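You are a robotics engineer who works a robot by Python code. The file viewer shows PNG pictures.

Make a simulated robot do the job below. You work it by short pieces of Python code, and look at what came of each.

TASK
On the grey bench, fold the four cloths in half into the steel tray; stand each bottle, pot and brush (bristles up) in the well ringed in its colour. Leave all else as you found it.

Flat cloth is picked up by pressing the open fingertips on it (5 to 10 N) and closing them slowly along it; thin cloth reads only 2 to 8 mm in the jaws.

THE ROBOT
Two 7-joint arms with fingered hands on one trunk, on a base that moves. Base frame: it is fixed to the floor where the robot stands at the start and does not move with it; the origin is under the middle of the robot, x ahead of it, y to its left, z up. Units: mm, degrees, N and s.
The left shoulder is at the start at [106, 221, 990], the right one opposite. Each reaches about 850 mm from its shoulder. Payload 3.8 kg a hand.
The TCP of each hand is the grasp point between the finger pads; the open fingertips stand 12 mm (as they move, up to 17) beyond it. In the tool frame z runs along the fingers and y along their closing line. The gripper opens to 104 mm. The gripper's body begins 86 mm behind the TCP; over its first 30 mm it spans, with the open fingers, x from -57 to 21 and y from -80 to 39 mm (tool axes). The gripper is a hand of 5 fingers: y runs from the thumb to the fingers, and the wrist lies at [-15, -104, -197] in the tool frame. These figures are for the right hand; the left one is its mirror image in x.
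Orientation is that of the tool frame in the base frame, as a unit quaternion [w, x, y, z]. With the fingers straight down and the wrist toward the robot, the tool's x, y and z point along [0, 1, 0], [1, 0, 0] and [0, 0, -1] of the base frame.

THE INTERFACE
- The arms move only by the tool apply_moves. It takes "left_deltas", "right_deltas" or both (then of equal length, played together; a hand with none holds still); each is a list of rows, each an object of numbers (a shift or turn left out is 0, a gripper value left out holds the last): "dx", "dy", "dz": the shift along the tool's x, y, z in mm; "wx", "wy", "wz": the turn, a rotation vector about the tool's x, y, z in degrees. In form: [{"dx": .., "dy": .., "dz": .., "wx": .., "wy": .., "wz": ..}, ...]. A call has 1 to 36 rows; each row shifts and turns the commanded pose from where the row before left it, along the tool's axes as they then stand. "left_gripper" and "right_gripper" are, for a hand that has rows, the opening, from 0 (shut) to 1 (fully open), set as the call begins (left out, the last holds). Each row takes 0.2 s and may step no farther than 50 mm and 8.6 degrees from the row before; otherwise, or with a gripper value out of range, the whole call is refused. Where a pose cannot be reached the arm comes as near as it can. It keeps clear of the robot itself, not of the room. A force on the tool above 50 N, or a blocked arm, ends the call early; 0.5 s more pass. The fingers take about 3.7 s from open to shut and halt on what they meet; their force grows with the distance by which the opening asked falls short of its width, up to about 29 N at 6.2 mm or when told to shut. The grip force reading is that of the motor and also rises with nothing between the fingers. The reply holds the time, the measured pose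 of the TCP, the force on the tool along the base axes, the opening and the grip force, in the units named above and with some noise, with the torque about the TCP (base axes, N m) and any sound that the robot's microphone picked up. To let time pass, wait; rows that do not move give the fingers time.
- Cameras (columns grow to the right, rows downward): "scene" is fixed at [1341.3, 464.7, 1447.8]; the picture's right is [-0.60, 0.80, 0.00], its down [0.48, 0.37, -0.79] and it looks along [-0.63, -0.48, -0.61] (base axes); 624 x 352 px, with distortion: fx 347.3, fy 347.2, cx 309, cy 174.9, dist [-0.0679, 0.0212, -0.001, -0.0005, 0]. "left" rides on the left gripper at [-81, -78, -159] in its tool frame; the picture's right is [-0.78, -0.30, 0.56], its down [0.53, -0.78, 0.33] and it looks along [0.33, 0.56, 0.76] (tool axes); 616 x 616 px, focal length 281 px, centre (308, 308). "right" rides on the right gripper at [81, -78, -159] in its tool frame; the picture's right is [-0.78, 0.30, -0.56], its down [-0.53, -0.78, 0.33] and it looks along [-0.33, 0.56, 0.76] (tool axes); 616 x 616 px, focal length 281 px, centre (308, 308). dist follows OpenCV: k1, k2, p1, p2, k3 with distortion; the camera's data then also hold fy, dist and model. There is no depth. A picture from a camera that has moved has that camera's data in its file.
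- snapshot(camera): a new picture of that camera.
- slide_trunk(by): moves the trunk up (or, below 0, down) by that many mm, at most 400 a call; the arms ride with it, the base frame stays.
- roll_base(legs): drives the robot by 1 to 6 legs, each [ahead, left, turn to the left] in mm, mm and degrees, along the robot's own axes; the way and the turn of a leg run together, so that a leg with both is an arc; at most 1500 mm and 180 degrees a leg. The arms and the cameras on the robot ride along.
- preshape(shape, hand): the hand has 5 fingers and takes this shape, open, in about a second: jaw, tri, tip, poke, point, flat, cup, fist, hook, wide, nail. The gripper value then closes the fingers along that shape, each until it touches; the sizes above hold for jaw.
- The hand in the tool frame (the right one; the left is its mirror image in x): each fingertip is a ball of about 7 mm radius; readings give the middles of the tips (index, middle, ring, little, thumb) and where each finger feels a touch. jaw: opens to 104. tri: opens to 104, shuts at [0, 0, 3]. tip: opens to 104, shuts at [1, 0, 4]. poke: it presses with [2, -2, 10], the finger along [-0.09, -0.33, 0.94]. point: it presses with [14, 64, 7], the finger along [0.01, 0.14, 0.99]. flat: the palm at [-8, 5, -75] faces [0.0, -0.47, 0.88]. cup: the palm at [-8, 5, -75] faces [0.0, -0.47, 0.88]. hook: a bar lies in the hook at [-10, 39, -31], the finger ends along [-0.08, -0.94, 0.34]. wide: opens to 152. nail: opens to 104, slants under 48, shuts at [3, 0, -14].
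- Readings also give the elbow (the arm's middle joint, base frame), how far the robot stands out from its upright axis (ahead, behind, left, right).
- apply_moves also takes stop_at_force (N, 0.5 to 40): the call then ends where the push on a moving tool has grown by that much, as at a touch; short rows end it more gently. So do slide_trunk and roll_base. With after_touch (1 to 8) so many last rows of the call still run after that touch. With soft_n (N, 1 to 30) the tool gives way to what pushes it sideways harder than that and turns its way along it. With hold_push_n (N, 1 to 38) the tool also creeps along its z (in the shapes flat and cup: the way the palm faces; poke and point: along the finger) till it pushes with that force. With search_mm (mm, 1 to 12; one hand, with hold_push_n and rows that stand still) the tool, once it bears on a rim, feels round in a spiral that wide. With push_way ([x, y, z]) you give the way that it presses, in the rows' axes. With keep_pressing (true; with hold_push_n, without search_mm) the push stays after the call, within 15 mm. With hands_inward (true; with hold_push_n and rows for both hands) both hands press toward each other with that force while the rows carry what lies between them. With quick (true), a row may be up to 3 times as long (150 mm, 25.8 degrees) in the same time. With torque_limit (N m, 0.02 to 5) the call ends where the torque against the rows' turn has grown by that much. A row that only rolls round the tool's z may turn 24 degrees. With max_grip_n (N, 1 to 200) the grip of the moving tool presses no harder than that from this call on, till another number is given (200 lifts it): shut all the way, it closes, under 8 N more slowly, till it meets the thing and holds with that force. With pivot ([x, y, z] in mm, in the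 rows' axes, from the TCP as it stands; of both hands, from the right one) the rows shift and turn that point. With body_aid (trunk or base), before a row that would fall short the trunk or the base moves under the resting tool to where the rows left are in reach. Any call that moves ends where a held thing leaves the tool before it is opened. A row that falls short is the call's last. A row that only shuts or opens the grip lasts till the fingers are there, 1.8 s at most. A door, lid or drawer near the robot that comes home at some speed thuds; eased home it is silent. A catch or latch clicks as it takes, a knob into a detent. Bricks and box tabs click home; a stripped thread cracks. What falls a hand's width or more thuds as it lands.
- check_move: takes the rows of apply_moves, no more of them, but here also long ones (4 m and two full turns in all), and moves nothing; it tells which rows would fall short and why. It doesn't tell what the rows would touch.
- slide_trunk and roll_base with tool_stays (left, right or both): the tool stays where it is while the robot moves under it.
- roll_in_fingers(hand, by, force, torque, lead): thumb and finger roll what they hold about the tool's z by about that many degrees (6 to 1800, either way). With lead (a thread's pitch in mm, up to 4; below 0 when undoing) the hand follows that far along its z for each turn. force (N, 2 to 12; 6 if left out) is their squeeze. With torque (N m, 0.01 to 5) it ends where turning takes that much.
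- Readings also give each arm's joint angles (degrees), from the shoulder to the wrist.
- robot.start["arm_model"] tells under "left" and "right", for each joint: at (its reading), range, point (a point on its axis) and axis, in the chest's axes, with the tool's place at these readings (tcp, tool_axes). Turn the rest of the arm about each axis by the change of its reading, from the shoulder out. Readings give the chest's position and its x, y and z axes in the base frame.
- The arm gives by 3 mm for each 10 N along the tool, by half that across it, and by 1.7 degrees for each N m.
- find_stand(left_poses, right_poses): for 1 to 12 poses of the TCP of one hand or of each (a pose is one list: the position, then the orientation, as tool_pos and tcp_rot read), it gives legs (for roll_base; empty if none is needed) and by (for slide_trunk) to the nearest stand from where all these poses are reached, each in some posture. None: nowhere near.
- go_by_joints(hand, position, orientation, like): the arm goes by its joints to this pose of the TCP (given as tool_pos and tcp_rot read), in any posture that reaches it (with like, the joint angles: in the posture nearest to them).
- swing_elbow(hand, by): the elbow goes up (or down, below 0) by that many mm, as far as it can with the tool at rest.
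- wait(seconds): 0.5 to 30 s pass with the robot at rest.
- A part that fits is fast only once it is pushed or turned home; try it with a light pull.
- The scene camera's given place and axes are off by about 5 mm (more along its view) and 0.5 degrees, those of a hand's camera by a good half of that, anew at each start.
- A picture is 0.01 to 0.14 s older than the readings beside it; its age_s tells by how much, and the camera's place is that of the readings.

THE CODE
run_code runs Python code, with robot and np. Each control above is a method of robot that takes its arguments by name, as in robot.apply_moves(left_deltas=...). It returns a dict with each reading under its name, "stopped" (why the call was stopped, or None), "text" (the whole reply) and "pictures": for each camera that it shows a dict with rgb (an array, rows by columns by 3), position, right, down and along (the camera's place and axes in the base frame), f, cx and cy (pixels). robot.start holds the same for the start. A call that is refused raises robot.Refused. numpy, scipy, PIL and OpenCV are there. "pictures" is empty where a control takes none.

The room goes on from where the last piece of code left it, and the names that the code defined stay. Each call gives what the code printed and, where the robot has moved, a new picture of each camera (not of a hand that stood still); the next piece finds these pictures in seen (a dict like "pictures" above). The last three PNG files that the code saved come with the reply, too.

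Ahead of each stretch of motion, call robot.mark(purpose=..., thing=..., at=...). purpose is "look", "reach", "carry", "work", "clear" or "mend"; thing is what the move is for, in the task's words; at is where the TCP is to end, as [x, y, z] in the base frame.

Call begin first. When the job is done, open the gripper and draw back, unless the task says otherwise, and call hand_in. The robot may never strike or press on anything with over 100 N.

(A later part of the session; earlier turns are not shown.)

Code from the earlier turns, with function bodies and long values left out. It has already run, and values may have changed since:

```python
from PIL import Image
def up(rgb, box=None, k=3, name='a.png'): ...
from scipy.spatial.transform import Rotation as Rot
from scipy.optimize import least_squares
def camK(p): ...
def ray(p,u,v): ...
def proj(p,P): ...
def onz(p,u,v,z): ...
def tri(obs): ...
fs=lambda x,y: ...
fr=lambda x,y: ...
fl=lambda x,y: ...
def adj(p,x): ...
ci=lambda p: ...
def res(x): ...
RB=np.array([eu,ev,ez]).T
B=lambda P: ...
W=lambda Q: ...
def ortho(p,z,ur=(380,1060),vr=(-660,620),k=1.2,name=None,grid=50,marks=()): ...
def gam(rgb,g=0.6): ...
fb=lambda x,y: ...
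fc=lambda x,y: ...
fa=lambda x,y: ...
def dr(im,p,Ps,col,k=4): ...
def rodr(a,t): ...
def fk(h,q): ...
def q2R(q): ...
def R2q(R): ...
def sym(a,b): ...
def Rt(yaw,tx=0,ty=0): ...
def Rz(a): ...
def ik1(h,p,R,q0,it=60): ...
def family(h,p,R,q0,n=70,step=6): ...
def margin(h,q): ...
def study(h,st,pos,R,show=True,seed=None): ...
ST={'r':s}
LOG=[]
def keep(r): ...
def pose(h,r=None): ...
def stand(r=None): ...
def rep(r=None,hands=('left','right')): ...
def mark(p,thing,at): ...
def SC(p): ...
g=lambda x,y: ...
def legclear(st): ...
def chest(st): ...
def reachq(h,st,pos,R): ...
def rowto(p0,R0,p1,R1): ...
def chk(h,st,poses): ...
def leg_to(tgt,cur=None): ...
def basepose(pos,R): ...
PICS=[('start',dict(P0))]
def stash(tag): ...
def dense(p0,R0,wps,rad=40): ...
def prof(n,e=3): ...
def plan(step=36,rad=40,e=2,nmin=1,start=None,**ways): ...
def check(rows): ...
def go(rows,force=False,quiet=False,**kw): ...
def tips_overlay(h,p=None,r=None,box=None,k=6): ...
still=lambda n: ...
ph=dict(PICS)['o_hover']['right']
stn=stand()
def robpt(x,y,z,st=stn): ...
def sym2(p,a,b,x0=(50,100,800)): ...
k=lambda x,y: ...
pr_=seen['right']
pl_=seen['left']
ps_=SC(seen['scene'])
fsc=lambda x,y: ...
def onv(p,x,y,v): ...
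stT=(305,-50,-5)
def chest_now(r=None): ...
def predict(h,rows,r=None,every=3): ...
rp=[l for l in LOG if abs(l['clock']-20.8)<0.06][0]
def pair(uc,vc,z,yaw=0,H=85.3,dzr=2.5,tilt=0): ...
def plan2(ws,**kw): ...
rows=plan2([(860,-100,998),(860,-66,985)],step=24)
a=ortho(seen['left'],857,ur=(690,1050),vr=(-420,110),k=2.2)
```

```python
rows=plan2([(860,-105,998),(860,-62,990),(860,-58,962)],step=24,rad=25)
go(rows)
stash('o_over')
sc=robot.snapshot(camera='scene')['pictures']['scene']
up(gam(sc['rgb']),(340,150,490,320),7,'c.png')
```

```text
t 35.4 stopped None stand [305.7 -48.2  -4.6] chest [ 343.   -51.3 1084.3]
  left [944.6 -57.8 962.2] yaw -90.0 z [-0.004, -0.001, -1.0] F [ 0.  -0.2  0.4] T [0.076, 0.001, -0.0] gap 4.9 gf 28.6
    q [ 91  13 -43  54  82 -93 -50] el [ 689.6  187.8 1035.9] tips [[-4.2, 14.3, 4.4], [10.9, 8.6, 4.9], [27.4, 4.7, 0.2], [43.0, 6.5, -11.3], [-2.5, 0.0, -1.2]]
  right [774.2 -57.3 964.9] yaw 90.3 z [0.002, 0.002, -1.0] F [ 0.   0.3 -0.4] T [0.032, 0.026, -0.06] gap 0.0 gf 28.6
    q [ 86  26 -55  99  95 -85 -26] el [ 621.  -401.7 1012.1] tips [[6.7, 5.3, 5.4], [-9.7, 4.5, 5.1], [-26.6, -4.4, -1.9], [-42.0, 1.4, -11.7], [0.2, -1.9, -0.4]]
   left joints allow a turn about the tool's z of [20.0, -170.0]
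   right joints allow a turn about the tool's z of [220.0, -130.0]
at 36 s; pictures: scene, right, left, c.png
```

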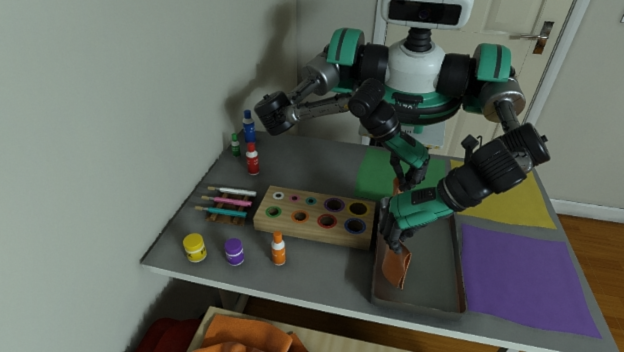

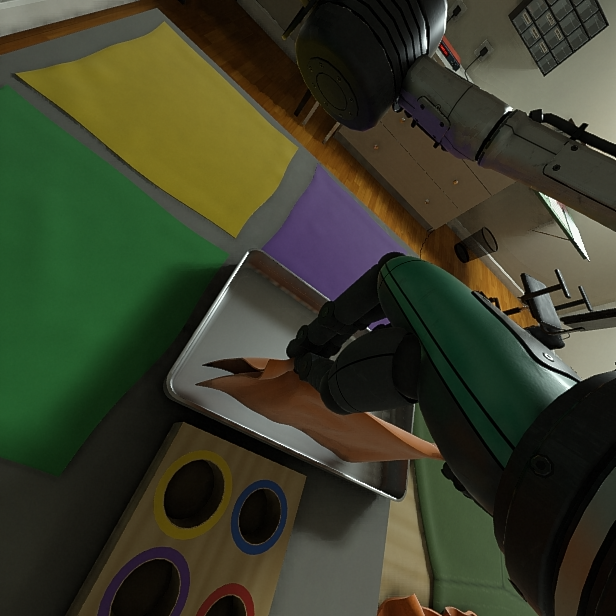

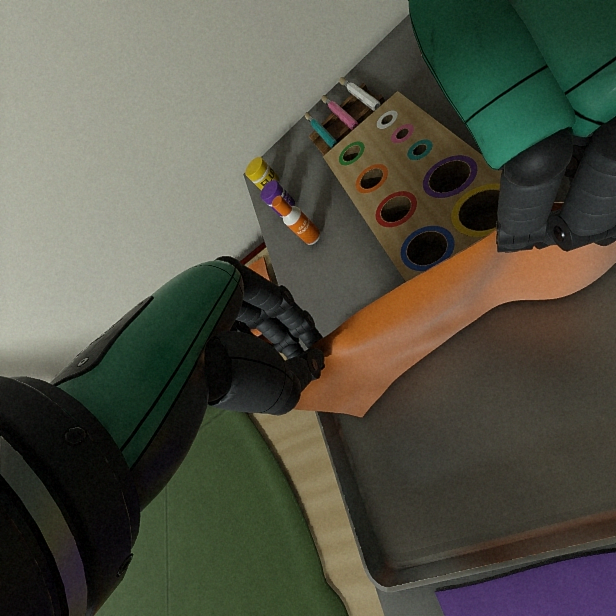

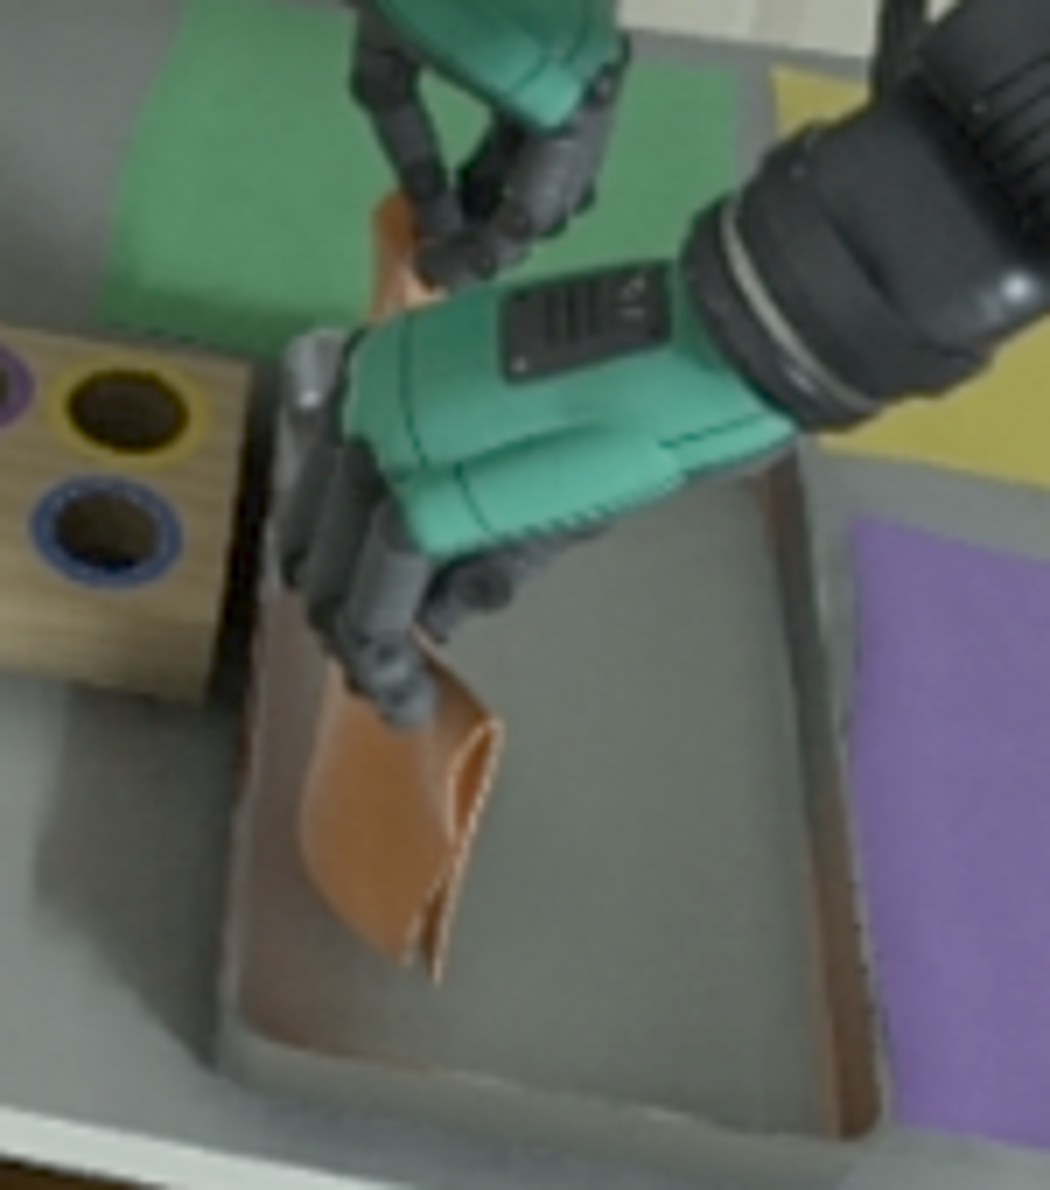

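```python
rows=plan2([(861,-38,942),(861,15,897)],step=12,rad=15)
go(rows)
sc=robot.snapshot(camera='scene')['pictures']['scene']
up(gam(sc['rgb']),(340,150,490,320),7,'c.png')
```

```text
t 38.9 stopped None stand [305.7 -48.2  -4.6] chest [ 343.1  -51.3 1084. ]
  left [947.   14.9 896.7] yaw -90.0 z [0.004, -0.001, -1.0] F [-0.3 -0.3  0.2] T [0.062, -0.016, 0.01] gap 4.9 gf 28.8
    q [ 82  23 -43  62  85 -91 -56] el [671.2 242.  994.8] tips [[-4.2, 14.3, 4.4], [10.9, 8.6, 4.9], [27.4, 4.7, 0.2], [43.0, 6.5, -11.3], [-2.5, 0.0, -1.2]]
  right [775.5  14.6 899.6] yaw 89.8 z [0.0, 0.0, -1.0] F [0.4 0.  0.1] T [0.014, 0.017, -0.06] gap 0.0 gf 29.0
    q [ 83  17 -63  95  86 -77 -24] el [ 632.  -357.3  988.9] tips [[6.7, 5.3, 5.4], [-9.7, 4.5, 5.1], [-26.6, -4.4, -1.9], [-42.0, 1.4, -11.7], [0.2, -1.9, -0.4]]
   left joints allow a turn about the tool's z of [30.0, -200.0]
   right joints allow a turn about the tool's z of [200.0, -110.0]
at 39 s; pictures: scene, right, left, c.png
```

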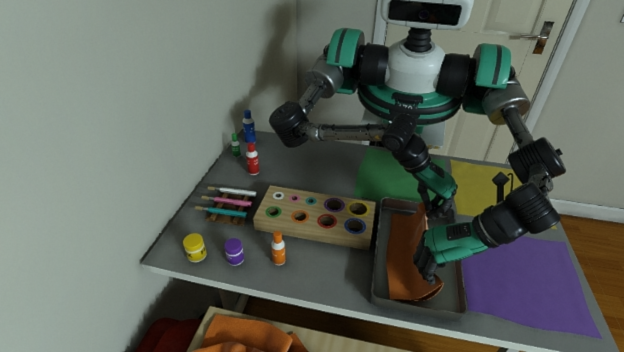

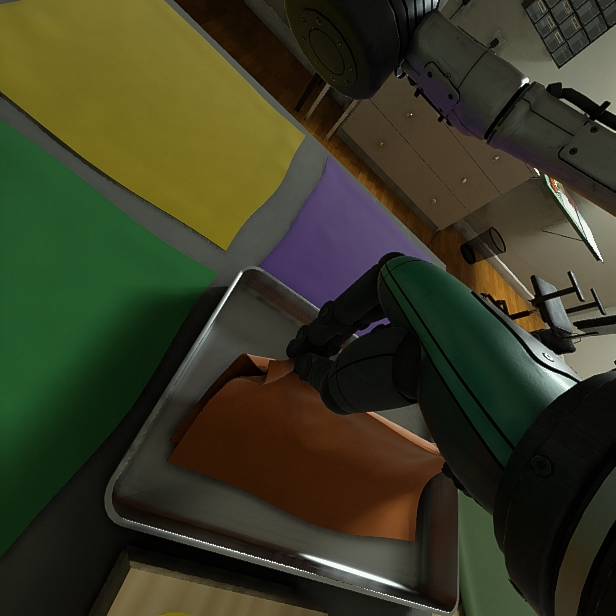

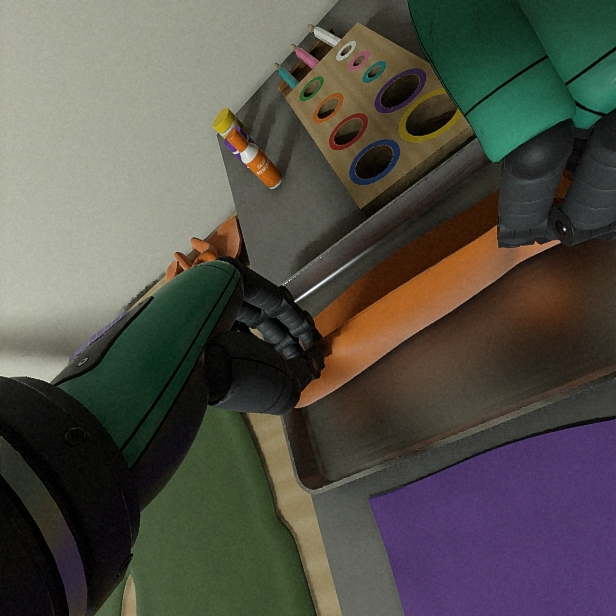

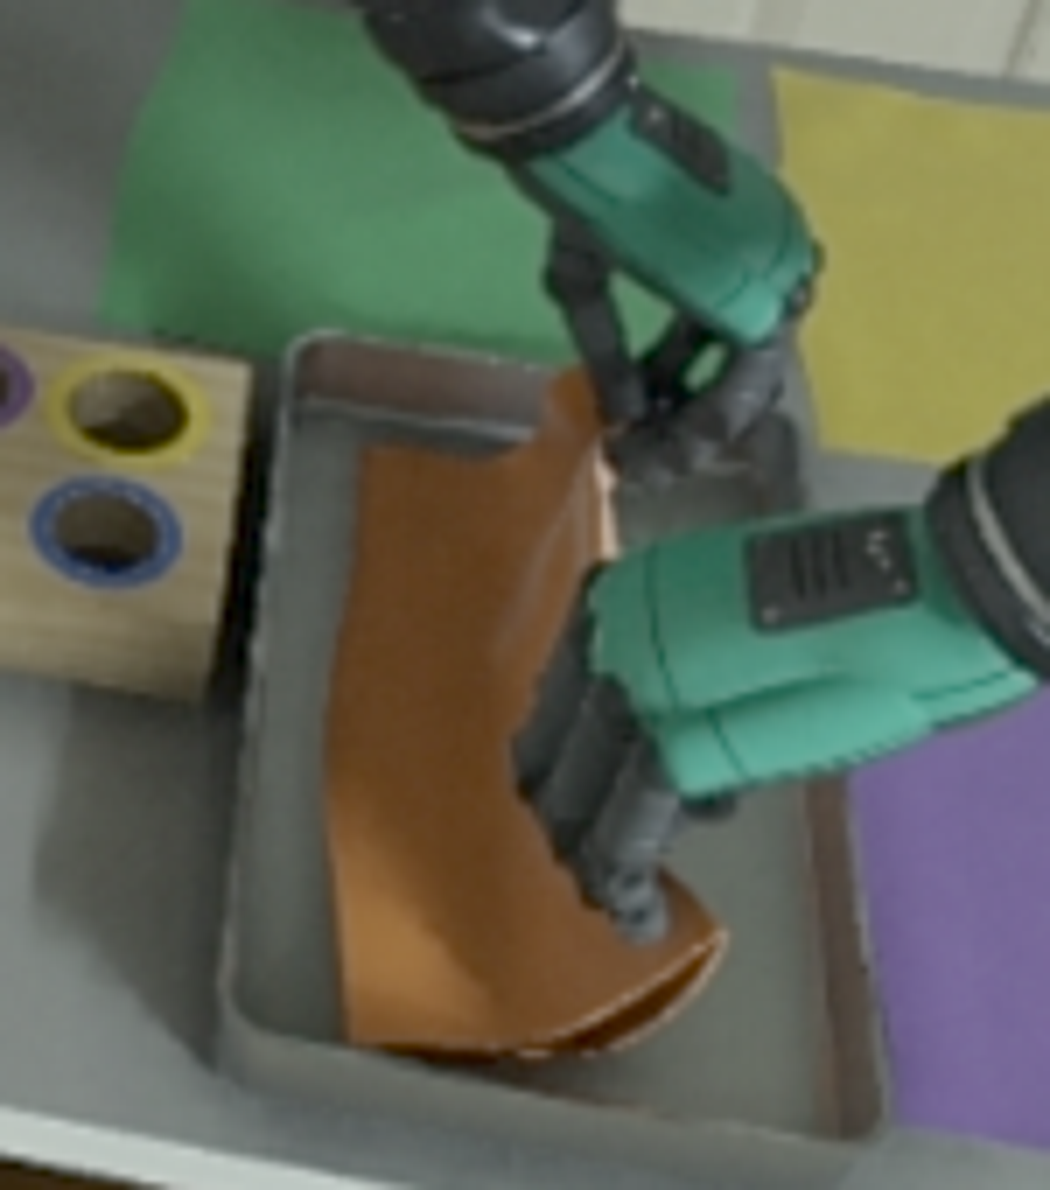

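```python
rows=plan2([(861,38,872),(861,49,855)],step=10,rad=10)
go(rows)
sc=robot.snapshot(camera='scene')['pictures']['scene']
up(gam(sc['rgb']),(340,150,490,320),7,'c.png')
def trayview(z=827,name='a.png'):
    ims=[ortho(p,z,ur=(690,1040),vr=(-110,110),k=2.3) for p in (SC(robot.snapshot(camera='scene')['pictures']['scene']),seen['left'],seen['right'])]
    Image.fromarray(gam(np.hstack(ims),0.7)).save(name)
trayview()
```

```text
t 43.2 stopped None stand [305.7 -48.2  -4.6] chest [ 343.1  -51.3 1083.9]
  left [946.3  49.3 855. ] yaw -90.0 z [0.004, -0.001, -1.0] F [-0.  -0.3  0.1] T [0.057, -0.029, 0.03] gap 4.9 gf 29.8
    q [ 77  27 -42  62  85 -90 -61] el [658.8 260.8 976.1] tips [[-4.2, 14.3, 4.4], [10.9, 8.6, 4.9], [27.4, 4.7, 0.2], [43.0, 6.5, -11.3], [-2.5, 0.0, -1.2]]
  right [775.3  48.8 857. ] yaw 89.9 z [-0.002, -0.002, -1.0] F [ 0.2 -0.1  0.1] T [0.0, -0.0, -0.04] gap 0.0 gf 28.8
    q [ 80  12 -67  90  82 -73 -25] el [ 632.4 -332.5  973. ] tips [[6.7, 5.3, 5.4], [-9.7, 4.5, 5.1], [-26.6, -4.4, -1.9], [-42.0, 1.4, -11.7], [0.2, -1.9, -0.4]]
   left joints allow a turn about the tool's z of [30.0, -210.0]
   right joints allow a turn about the tool's z of [170.0, -90.0]
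at 44 s; pictures: scene, right, left, c.png, a.png
```

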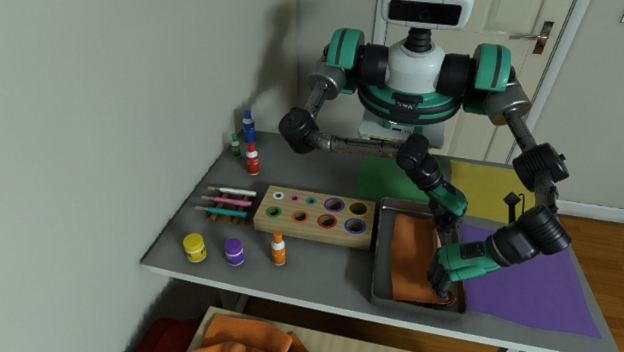

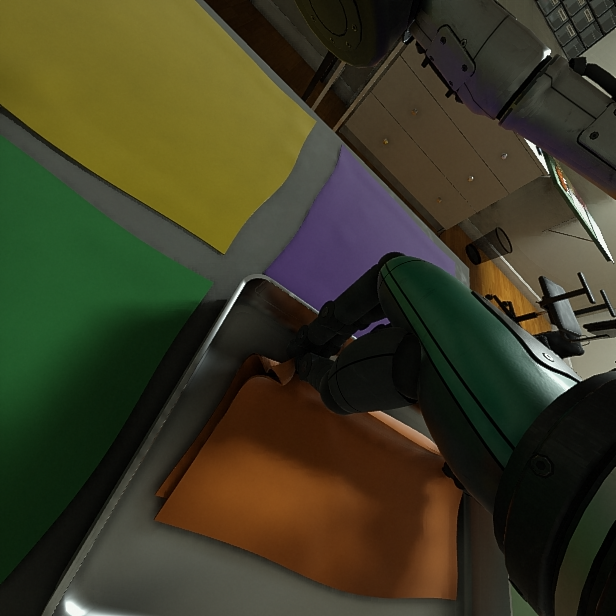

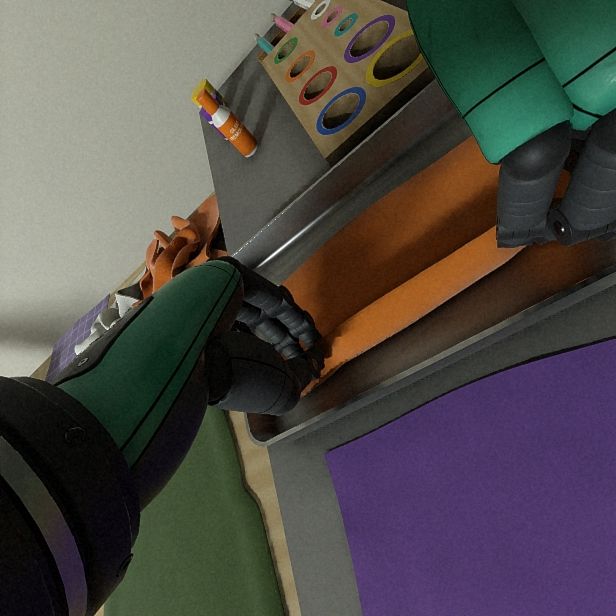

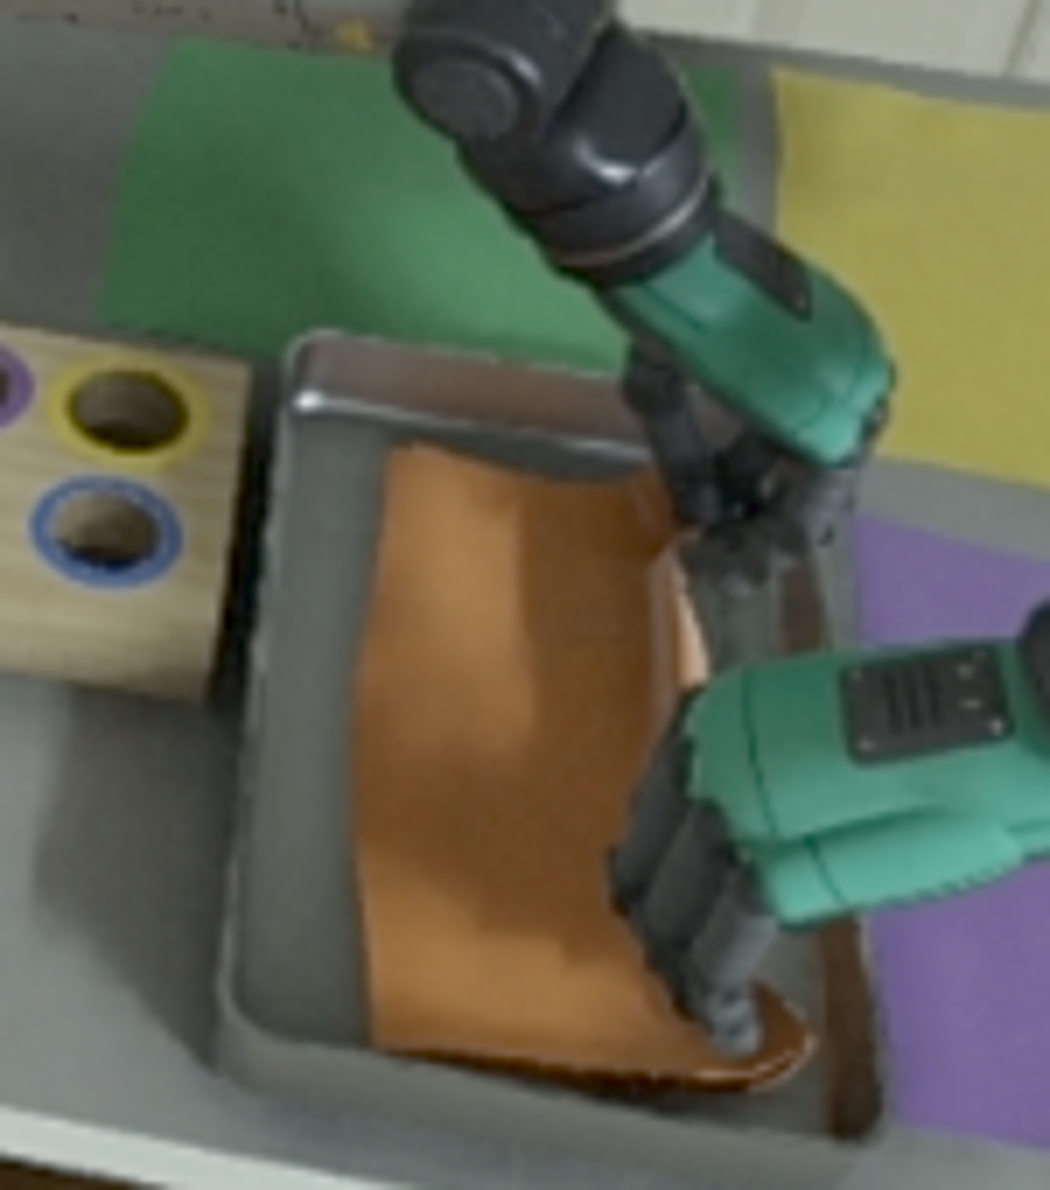

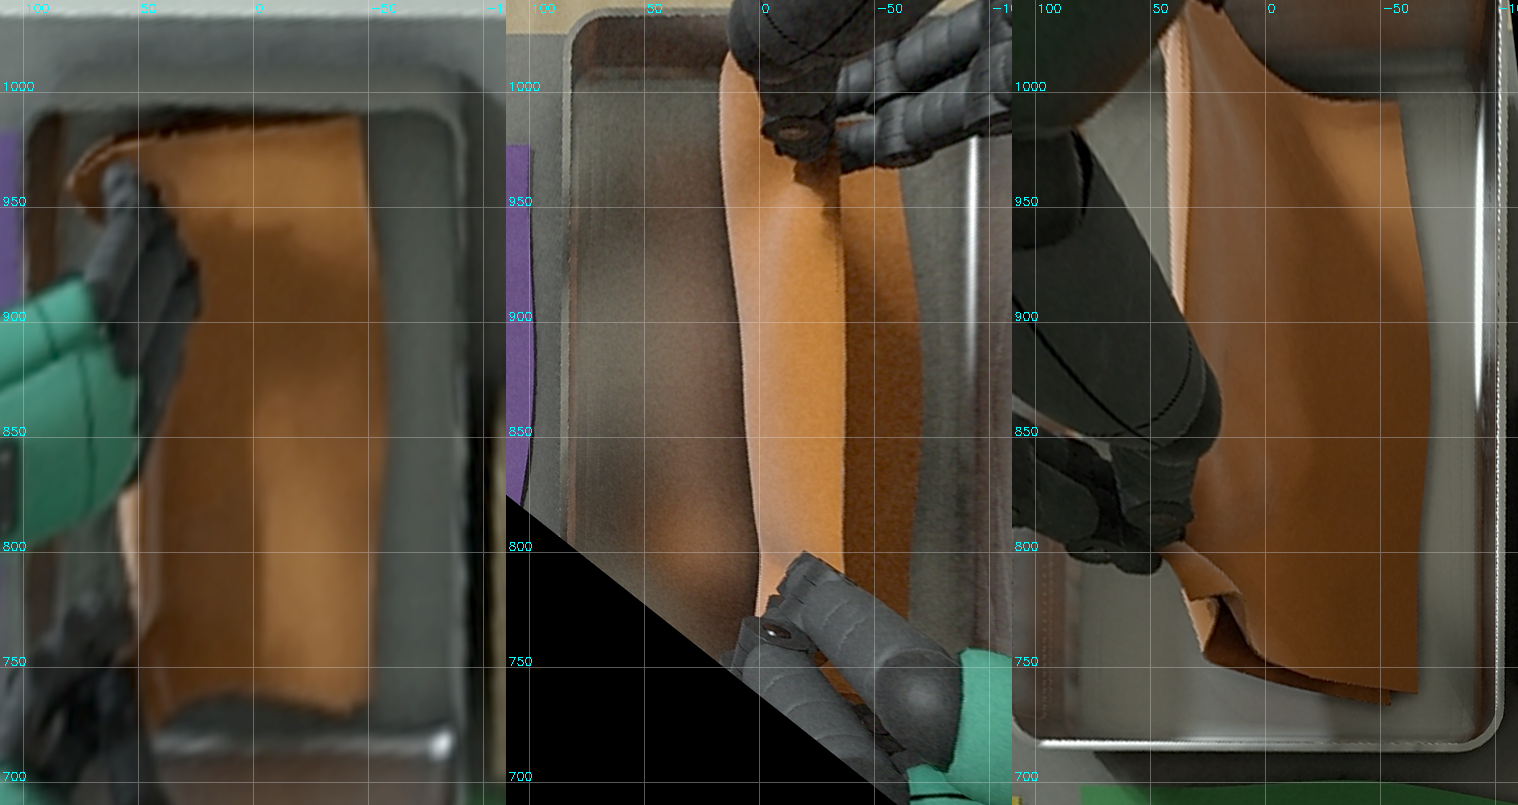

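```python
def snap(*cs): 
    cs=cs or ('scene','left','right'); d={c:robot.snapshot(camera=c)['pictures'][c] for c in cs}
    PICS.append((ST['r']['clock'],d)); return d
def trayview(z=827,name='a.png'):
    d=snap()
    ims=[ortho(p,z,ur=(690,1040),vr=(-110,110),k=2.3) for p in (SC(d['scene']),d['left'],d['right'])]
    Image.fromarray(gam(np.hstack(ims),0.7)).save(name)
    up(gam(d['scene']['rgb']),(340,170,490,320),7,'c.png'); return d
mark('clear','orange cloth',(946,75,885))
rows=plan2([(861,55,856)],step=1.6,e=1)
go(rows,left_gripper=0.27,right_gripper=0.27)
_=trayview()
```

```text
t 46.2 stopped None stand [305.7 -48.2  -4.6] chest [ 342.7  -51.7 1084. ]
  left [945.5  53.9 856.4] yaw -90.1 z [-0.004, -0.001, -1.0] F [-0.  -1.1  0.6] T [0.078, 0.046, -0.01] gap 29.6 gf 0.1
    q [ 77  27 -42  62  85 -90 -62] el [658.4 262.  976.9] tips [[-6.4, 22.7, 4.1], [10.8, 20.7, 4.0], [27.4, 21.5, 1.0], [41.8, 22.9, -12.2], [-0.1, -22.3, 3.1]]
  right [776.   54.  860.1] yaw 89.7 z [0.001, 0.004, -1.0] F [ 0.1 -2.5  3.8] T [-0.127, -0.035, 0.03] gap 26.7 gf 0.1
    q [ 80  12 -67  90  82 -73 -24] el [ 634.  -328.9  974.1] tips [[6.2, 21.3, 4.6], [-10.5, 20.5, 5.3], [-26.9, 21.6, -0.6], [-42.9, 22.3, -11.8], [-0.6, -22.0, 2.4]]
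   left_touch [None, None, None, None, [0.4, -30.8, -0.8]]
   right_touch [None, [-11.7, 35.9, 1.8], None, None, None]
   left joints allow a turn about the tool's z of [30.0, -210.0]
   right joints allow a turn about the tool's z of [170.0, -80.0]
at 46 s; pictures: scene, right, left, a.png, c.png
```

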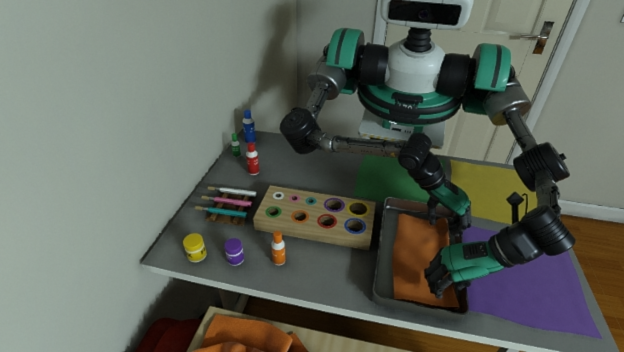

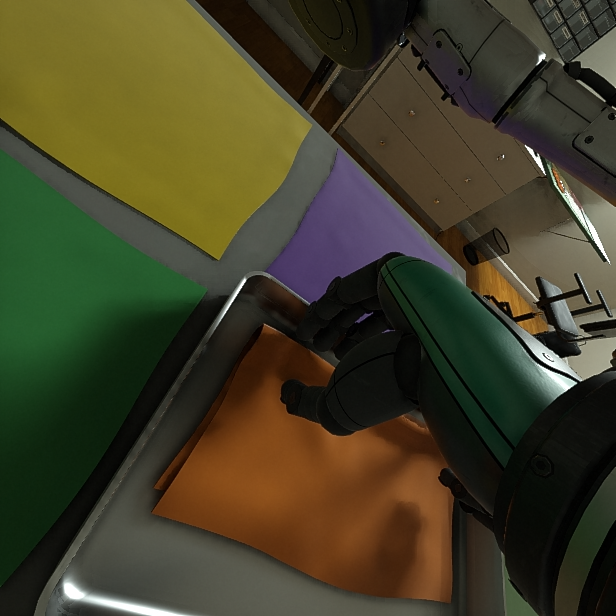

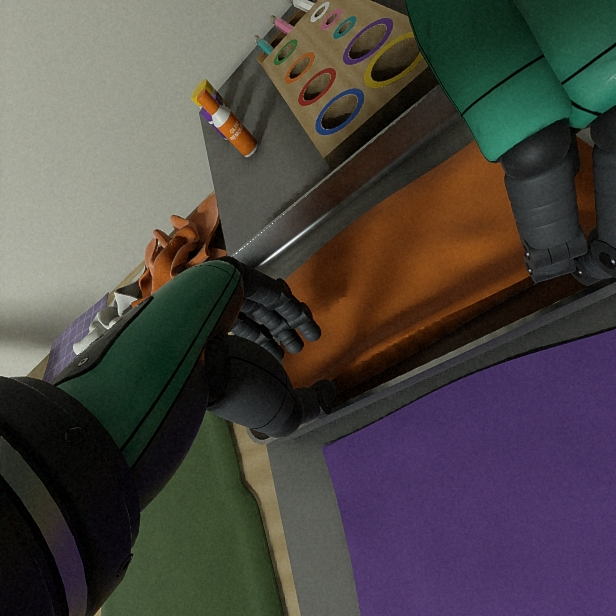

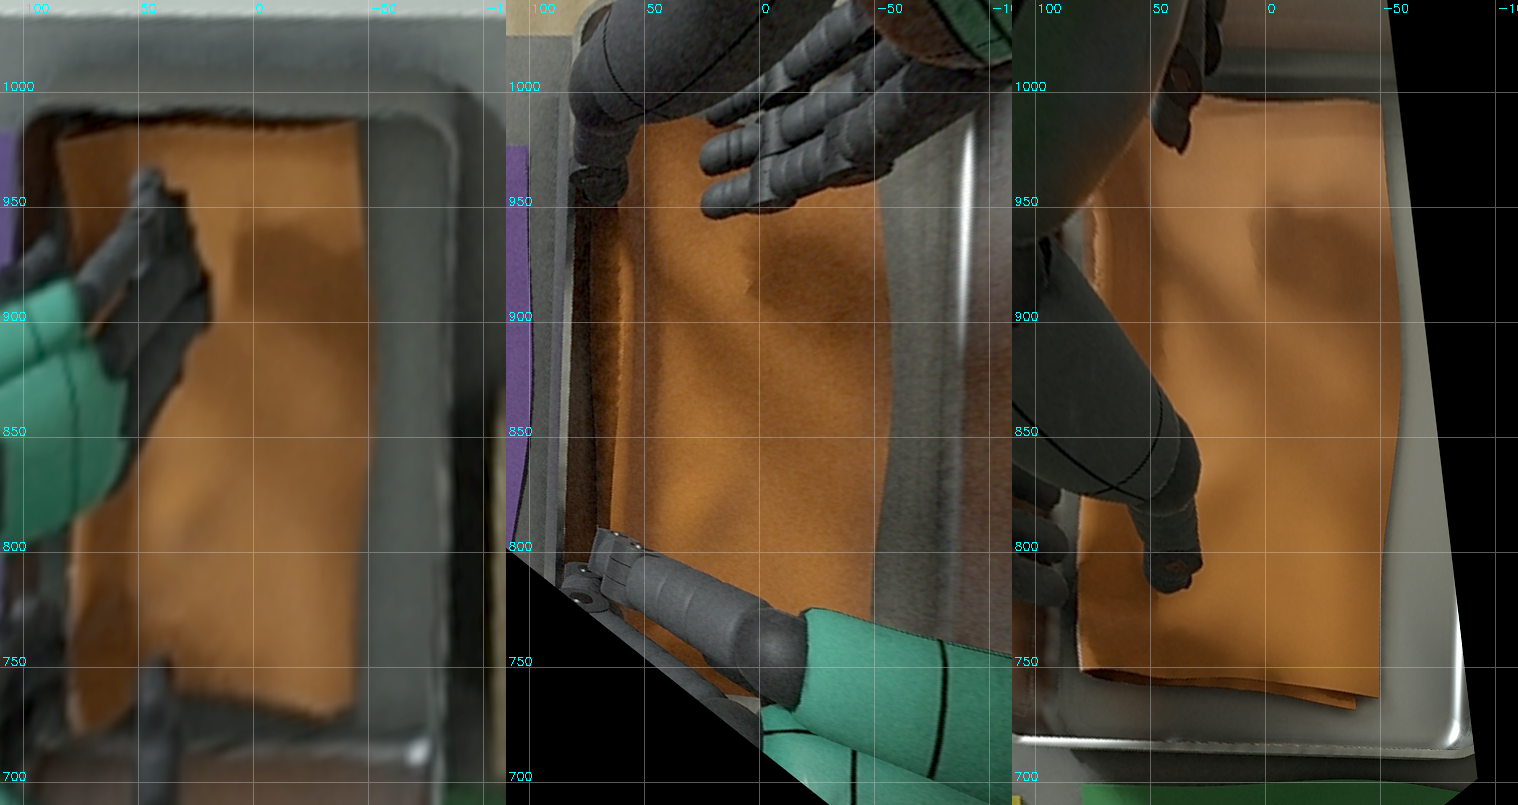

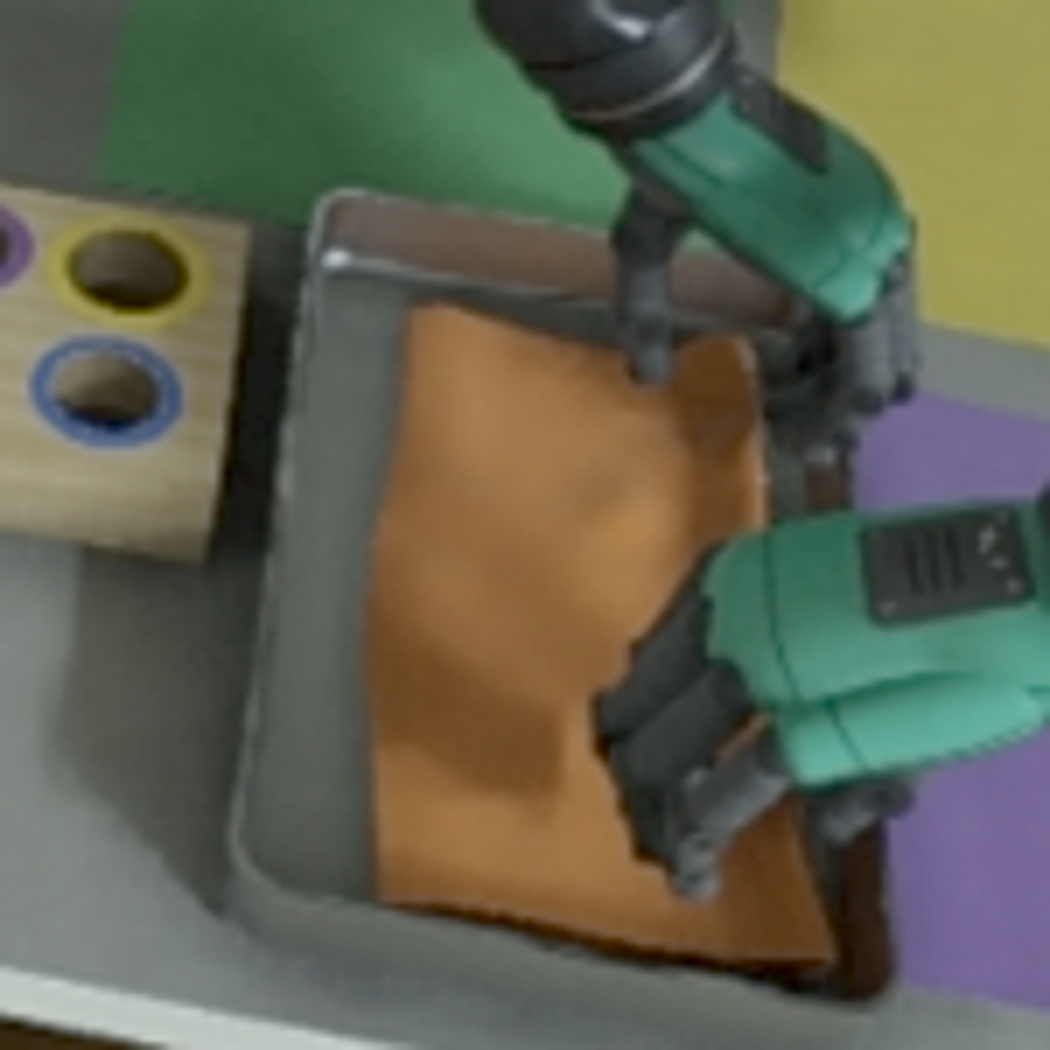

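```python
stY=(160,0,-3)
cur=stand()
print([legclear(np.array(cur)+(np.array(stY)-cur)*t)[0] for t in np.linspace(0,1,6)])
def carried(pos,yaw,frm,to):
    """where a hand must be at stand frm so that it is at pos when the base has come to stand to"""
    d=Rz(frm[2]-to[2])@(np.array(pos,float)-[to[0],to[1],0])+[frm[0],frm[1],0]; return d,yaw+frm[2]-to[2]
c,yw=carried((570,233,905),0,cur,stY); print(c,yw)
rows=plan2([(861,46,880),(850,46,905),(c[0],c[1],905,dict(yaw=yw))],step=36,rad=20)
o_=predict('right',rows['right_deltas'],every=4); o_=predict('left',rows['left_deltas'],every=4)
mark('clear','orange cloth',(c[0]+85,c[1],905))
go(rows,quiet=True)
mark('reach','yellow cloth',(656,233,834))
keep(robot.roll_base(legs=[leg_to(stY)])); rep()
d=snap()
mk=[(656,233),(483,233)]
ims=[ortho(p,z,ur=(410,760),vr=(80,390),k=1.7,marks=mk) for p,z in ((SC(d['scene']),823),(d['left'],823),(d['right'],826))]
Image.fromarray(gam(np.hstack(ims),0.7)).save('a.png')
ortho(SC(d['scene']),829,ur=(690,1040),vr=(-160,160),k=2.6,name='b.png');
```

```text
[np.float64(55.0), np.float64(45.0), np.float64(46.0), np.float64(60.0), np.float64(78.0), np.float64(100.0)]
[722.  173.2 905. ] -1.5999999999999979
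right 0 [775.9  50.3 870.6] [ 81  12 -66  90  83 -74 -24] el [ 635. -331.  978.] wr [ 791.  -55. 1068.]
right 4 [707.  104.5 907.5] [ 85   6 -68  98  79 -75  -8] el [ 644. -300.  993.] wr [ 721.   -0. 1105.]
right 8 [636.8 175.6 907.5] [ 86  -6 -73  99  71 -73   6] el [ 645. -241.  999.] wr [ 649.   71. 1105.]
left 0 [945.8  50.4 866.8] [ 78  27 -41  62  85 -91 -61] el [661. 260. 981.] wr [ 961.  155. 1064.]
left 4 [878.2 101.7 905. ] [ 70  41 -35  85  92 -96 -53] el [619. 329. 970.] wr [ 894.  206. 1102.]
left 8 [807.3 170.8 905. ] [ 56  59 -25 101 103 -95 -54] el [548. 397. 974.] wr [ 825.  275. 1102.]
t 50.5 stopped None stand [158.6  -1.3  -3.1] chest [ 200.2   -2.9 1083.2]
  left [658.7 231.8 904.7] yaw -90.3 z [0.001, 0.004, -1.0] F [-0.  -0.1  0.4] T [0.059, 0.015, -0.01] gap 29.9 gf 0.2
    q [ 57  59 -26 101 103 -94 -54] el [393.  452.7 977.1] tips [[-6.4, 22.7, 4.1], [10.8, 20.7, 4.0], [27.4, 21.5, 1.0], [41.8, 22.9, -12.2], [-0.1, -22.3, 3.1]]
  right [487.1 231.4 905.7] yaw 90.1 z [-0.004, -0.001, -1.0] F [0.  0.1 0.1] T [0.009, 0.004, 0.01] gap 27.5 gf 0.0
    q [ 92  -4 -77  99  76 -69   7] el [ 512.8 -191.  1022.8] tips [[6.2, 21.3, 4.6], [-11.1, 21.4, 3.9], [-26.9, 21.6, -0.6], [-42.9, 22.3, -11.8], [-0.6, -22.0, 2.4]]
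at 51 s; pictures: scene, right, left, a.png, b.png
```

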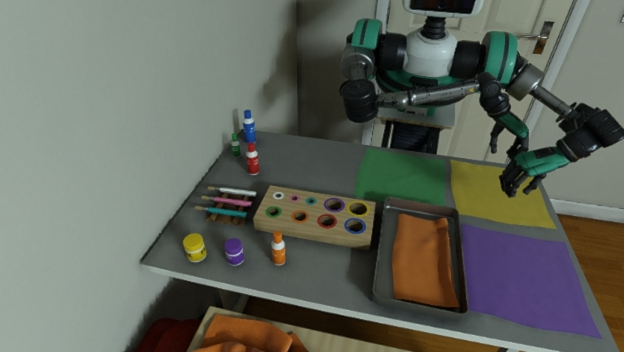

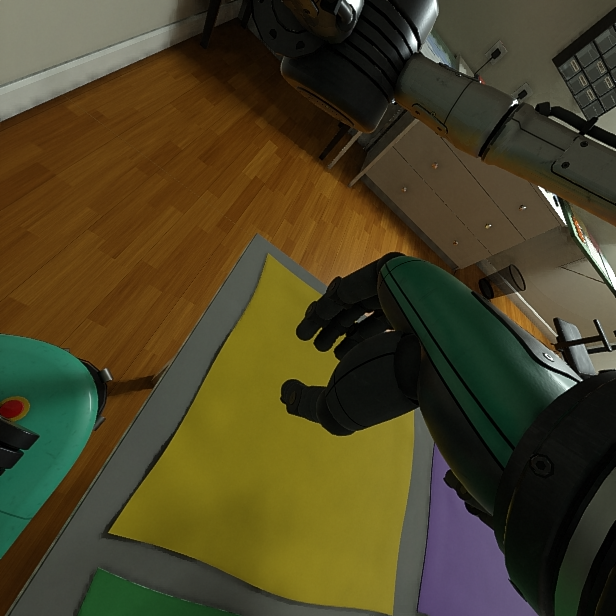

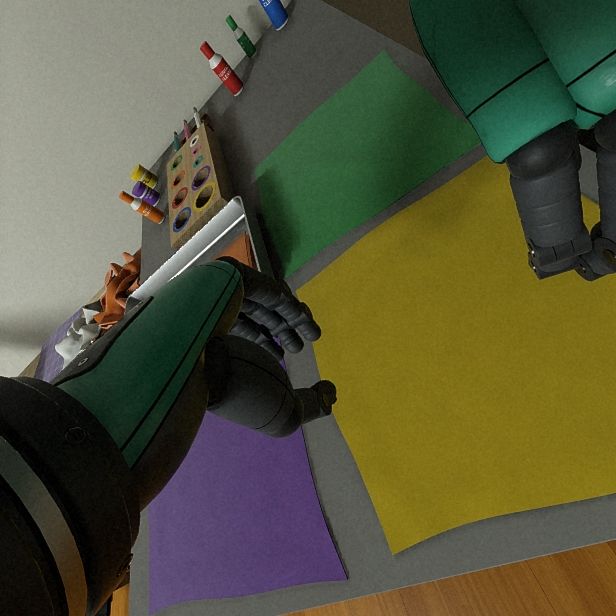

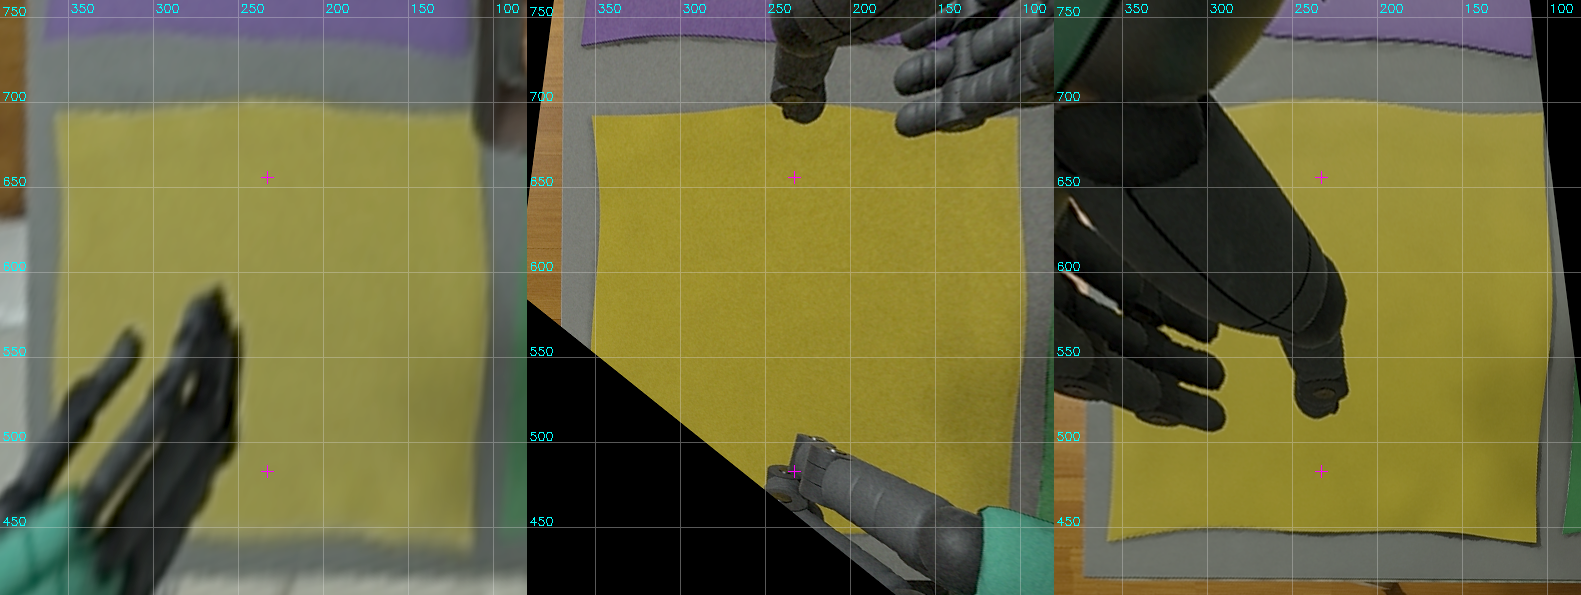

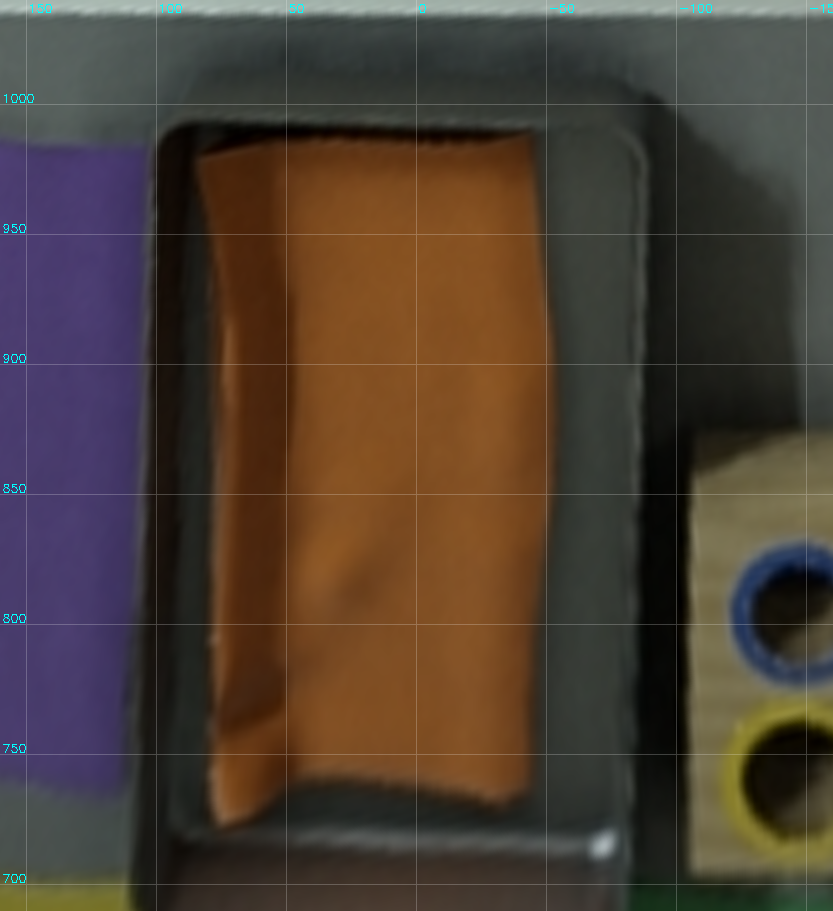

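```python
def pinch(name,pl,pr,yaw=0,g=0.53):
    mark('reach',name,(pl[0],pl[1],834))
    Ll,Lr=Rz(yaw)@Rt(-90,-0.5),Rz(yaw)@Rt(90,-0.5)
    go(plan(step=20,nmin=6,left=[((pl[0],pl[1],841),Ll)],right=[((pr[0],pr[1],843),Lr)]),quiet=True,left_gripper=g,right_gripper=g)
    r=keep(robot.apply_moves(left_deltas=still(7),right_deltas=still(7),hold_push_n=7)); rep()
    if min(r['left_ft_force'][2],r['right_ft_force'][2])<4.5: print('not pressing'); return
    mark('work',name,(pl[0],pl[1],834))
    r=keep(robot.apply_moves(left_deltas=still(12),right_deltas=still(12),left_gripper=0,right_gripper=0,hold_push_n=7)); rep()
    d=snap(); uc=(pl[0]+pr[0])/2; vc=(pl[1]+pr[1])/2
    ims=[ortho(p,z,ur=(uc-160,uc+180),vr=(vc-160,vc+160),k=2.3) for p,z in ((d['left'],823),(d['right'],825))]
    Image.fromarray(gam(np.hstack(ims),0.7)).save('a.png')
pinch('yellow cloth',(657,225.5),(483,229.5))
```

```text
t 53.7 stopped None stand [158.7  -1.4  -3.1] chest [ 198.9   -3.2 1083.2]
  left [656.8 225.1 832.4] yaw -90.3 z [0.006, -0.011, -1.0] F [-1.1  0.8  8.5] T [-0.114, 0.059, 0.0] gap 54.5 gf 0.1
    q [ 47  60 -27 101 100 -86 -60] el [374.3 454.5 955.9] tips [[-5.9, 33.1, 3.8], [10.8, 34.4, 3.6], [27.0, 35.1, 0.0], [42.6, 37.2, -11.2], [-0.1, -35.3, 3.7]]
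  right [481.8 230.  835.3] yaw 90.0 z [-0.001, 0.004, -1.0] F [ 0.9 -0.2  6.6] T [0.113, 0.018, 0.0] gap 55.4 gf 0.0
    q [ 94  -2 -90 100  75 -55  10] el [ 514.6 -204.1 1026. ] tips [[6.0, 35.3, 3.5], [-10.6, 34.0, 3.7], [-27.3, 35.2, 0.4], [-41.3, 37.1, -11.9], [-1.4, -35.3, 2.9]]
   left_mean force [-0.2, -0.07, 3.54]
   right_mean force [0.43, 0.55, 3.89]
   left joints allow a turn about the tool's z of [130.0, -200.0]
   right joints allow a turn about the tool's z of [80.0, -70.0]
t 58.5 stopped stopped in row 10 (right hand): the force on the tool passed its limit at 75 N (the readings are from after the stop); the commanded pose is now the measured one stand [158.7  -1.4  -3.1] chest [ 199.8   -3.1 1082.6]
  left [656.4 224.1 834.2] yaw -90.4 z [0.001, -0.015, -1.0] F [-1.3 -0.6  4.6] T [0.02, -0.046, 0.029] gap 10.4 gf 28.8
    q [ 47  60 -27 102 100 -86 -60] el [375.1 454.3 957. ] tips [[-6.6, 14.3, 4.0], [10.2, 17.0, 4.4], [26.8, 10.2, 0.3], [42.6, 11.5, -12.4], [-2.2, 4.9, -3.5]]
  right [484.8 231.1 836. ] yaw 90.2 z [0.002, 0.012, -1.0] F [3.5 0.4 1.9] T [0.018, 0.009, -0.04] gap 0.0 gf 29.3
    q [ 94  -2 -90 100  75 -55  10] el [ 514.6 -204.1 1026. ] tips [[4.7, 10.2, 4.9], [-11.1, 0.1, 4.2], [-27.9, 0.3, -0.9], [-42.2, 2.5, -12.4], [2.7, -1.1, -1.2]]
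   left_mean force [-1.12, -1.93, 7.89]
   right_mean force [1.5, 4.4, 8.31]
   left joints allow a turn about the tool's z of [130.0, -200.0]
   right joints allow a turn about the tool's z of [70.0, -70.0]
   stops so far 1, the hardest at 75 N
   stopped in row 10 (right hand) the force on the tool passed its limit at 75 N (the readings are from after the stop); the commanded pose is now the measured one
at 59 s; hardest force stop 75 N; pictures: scene, right, left, a.png
```

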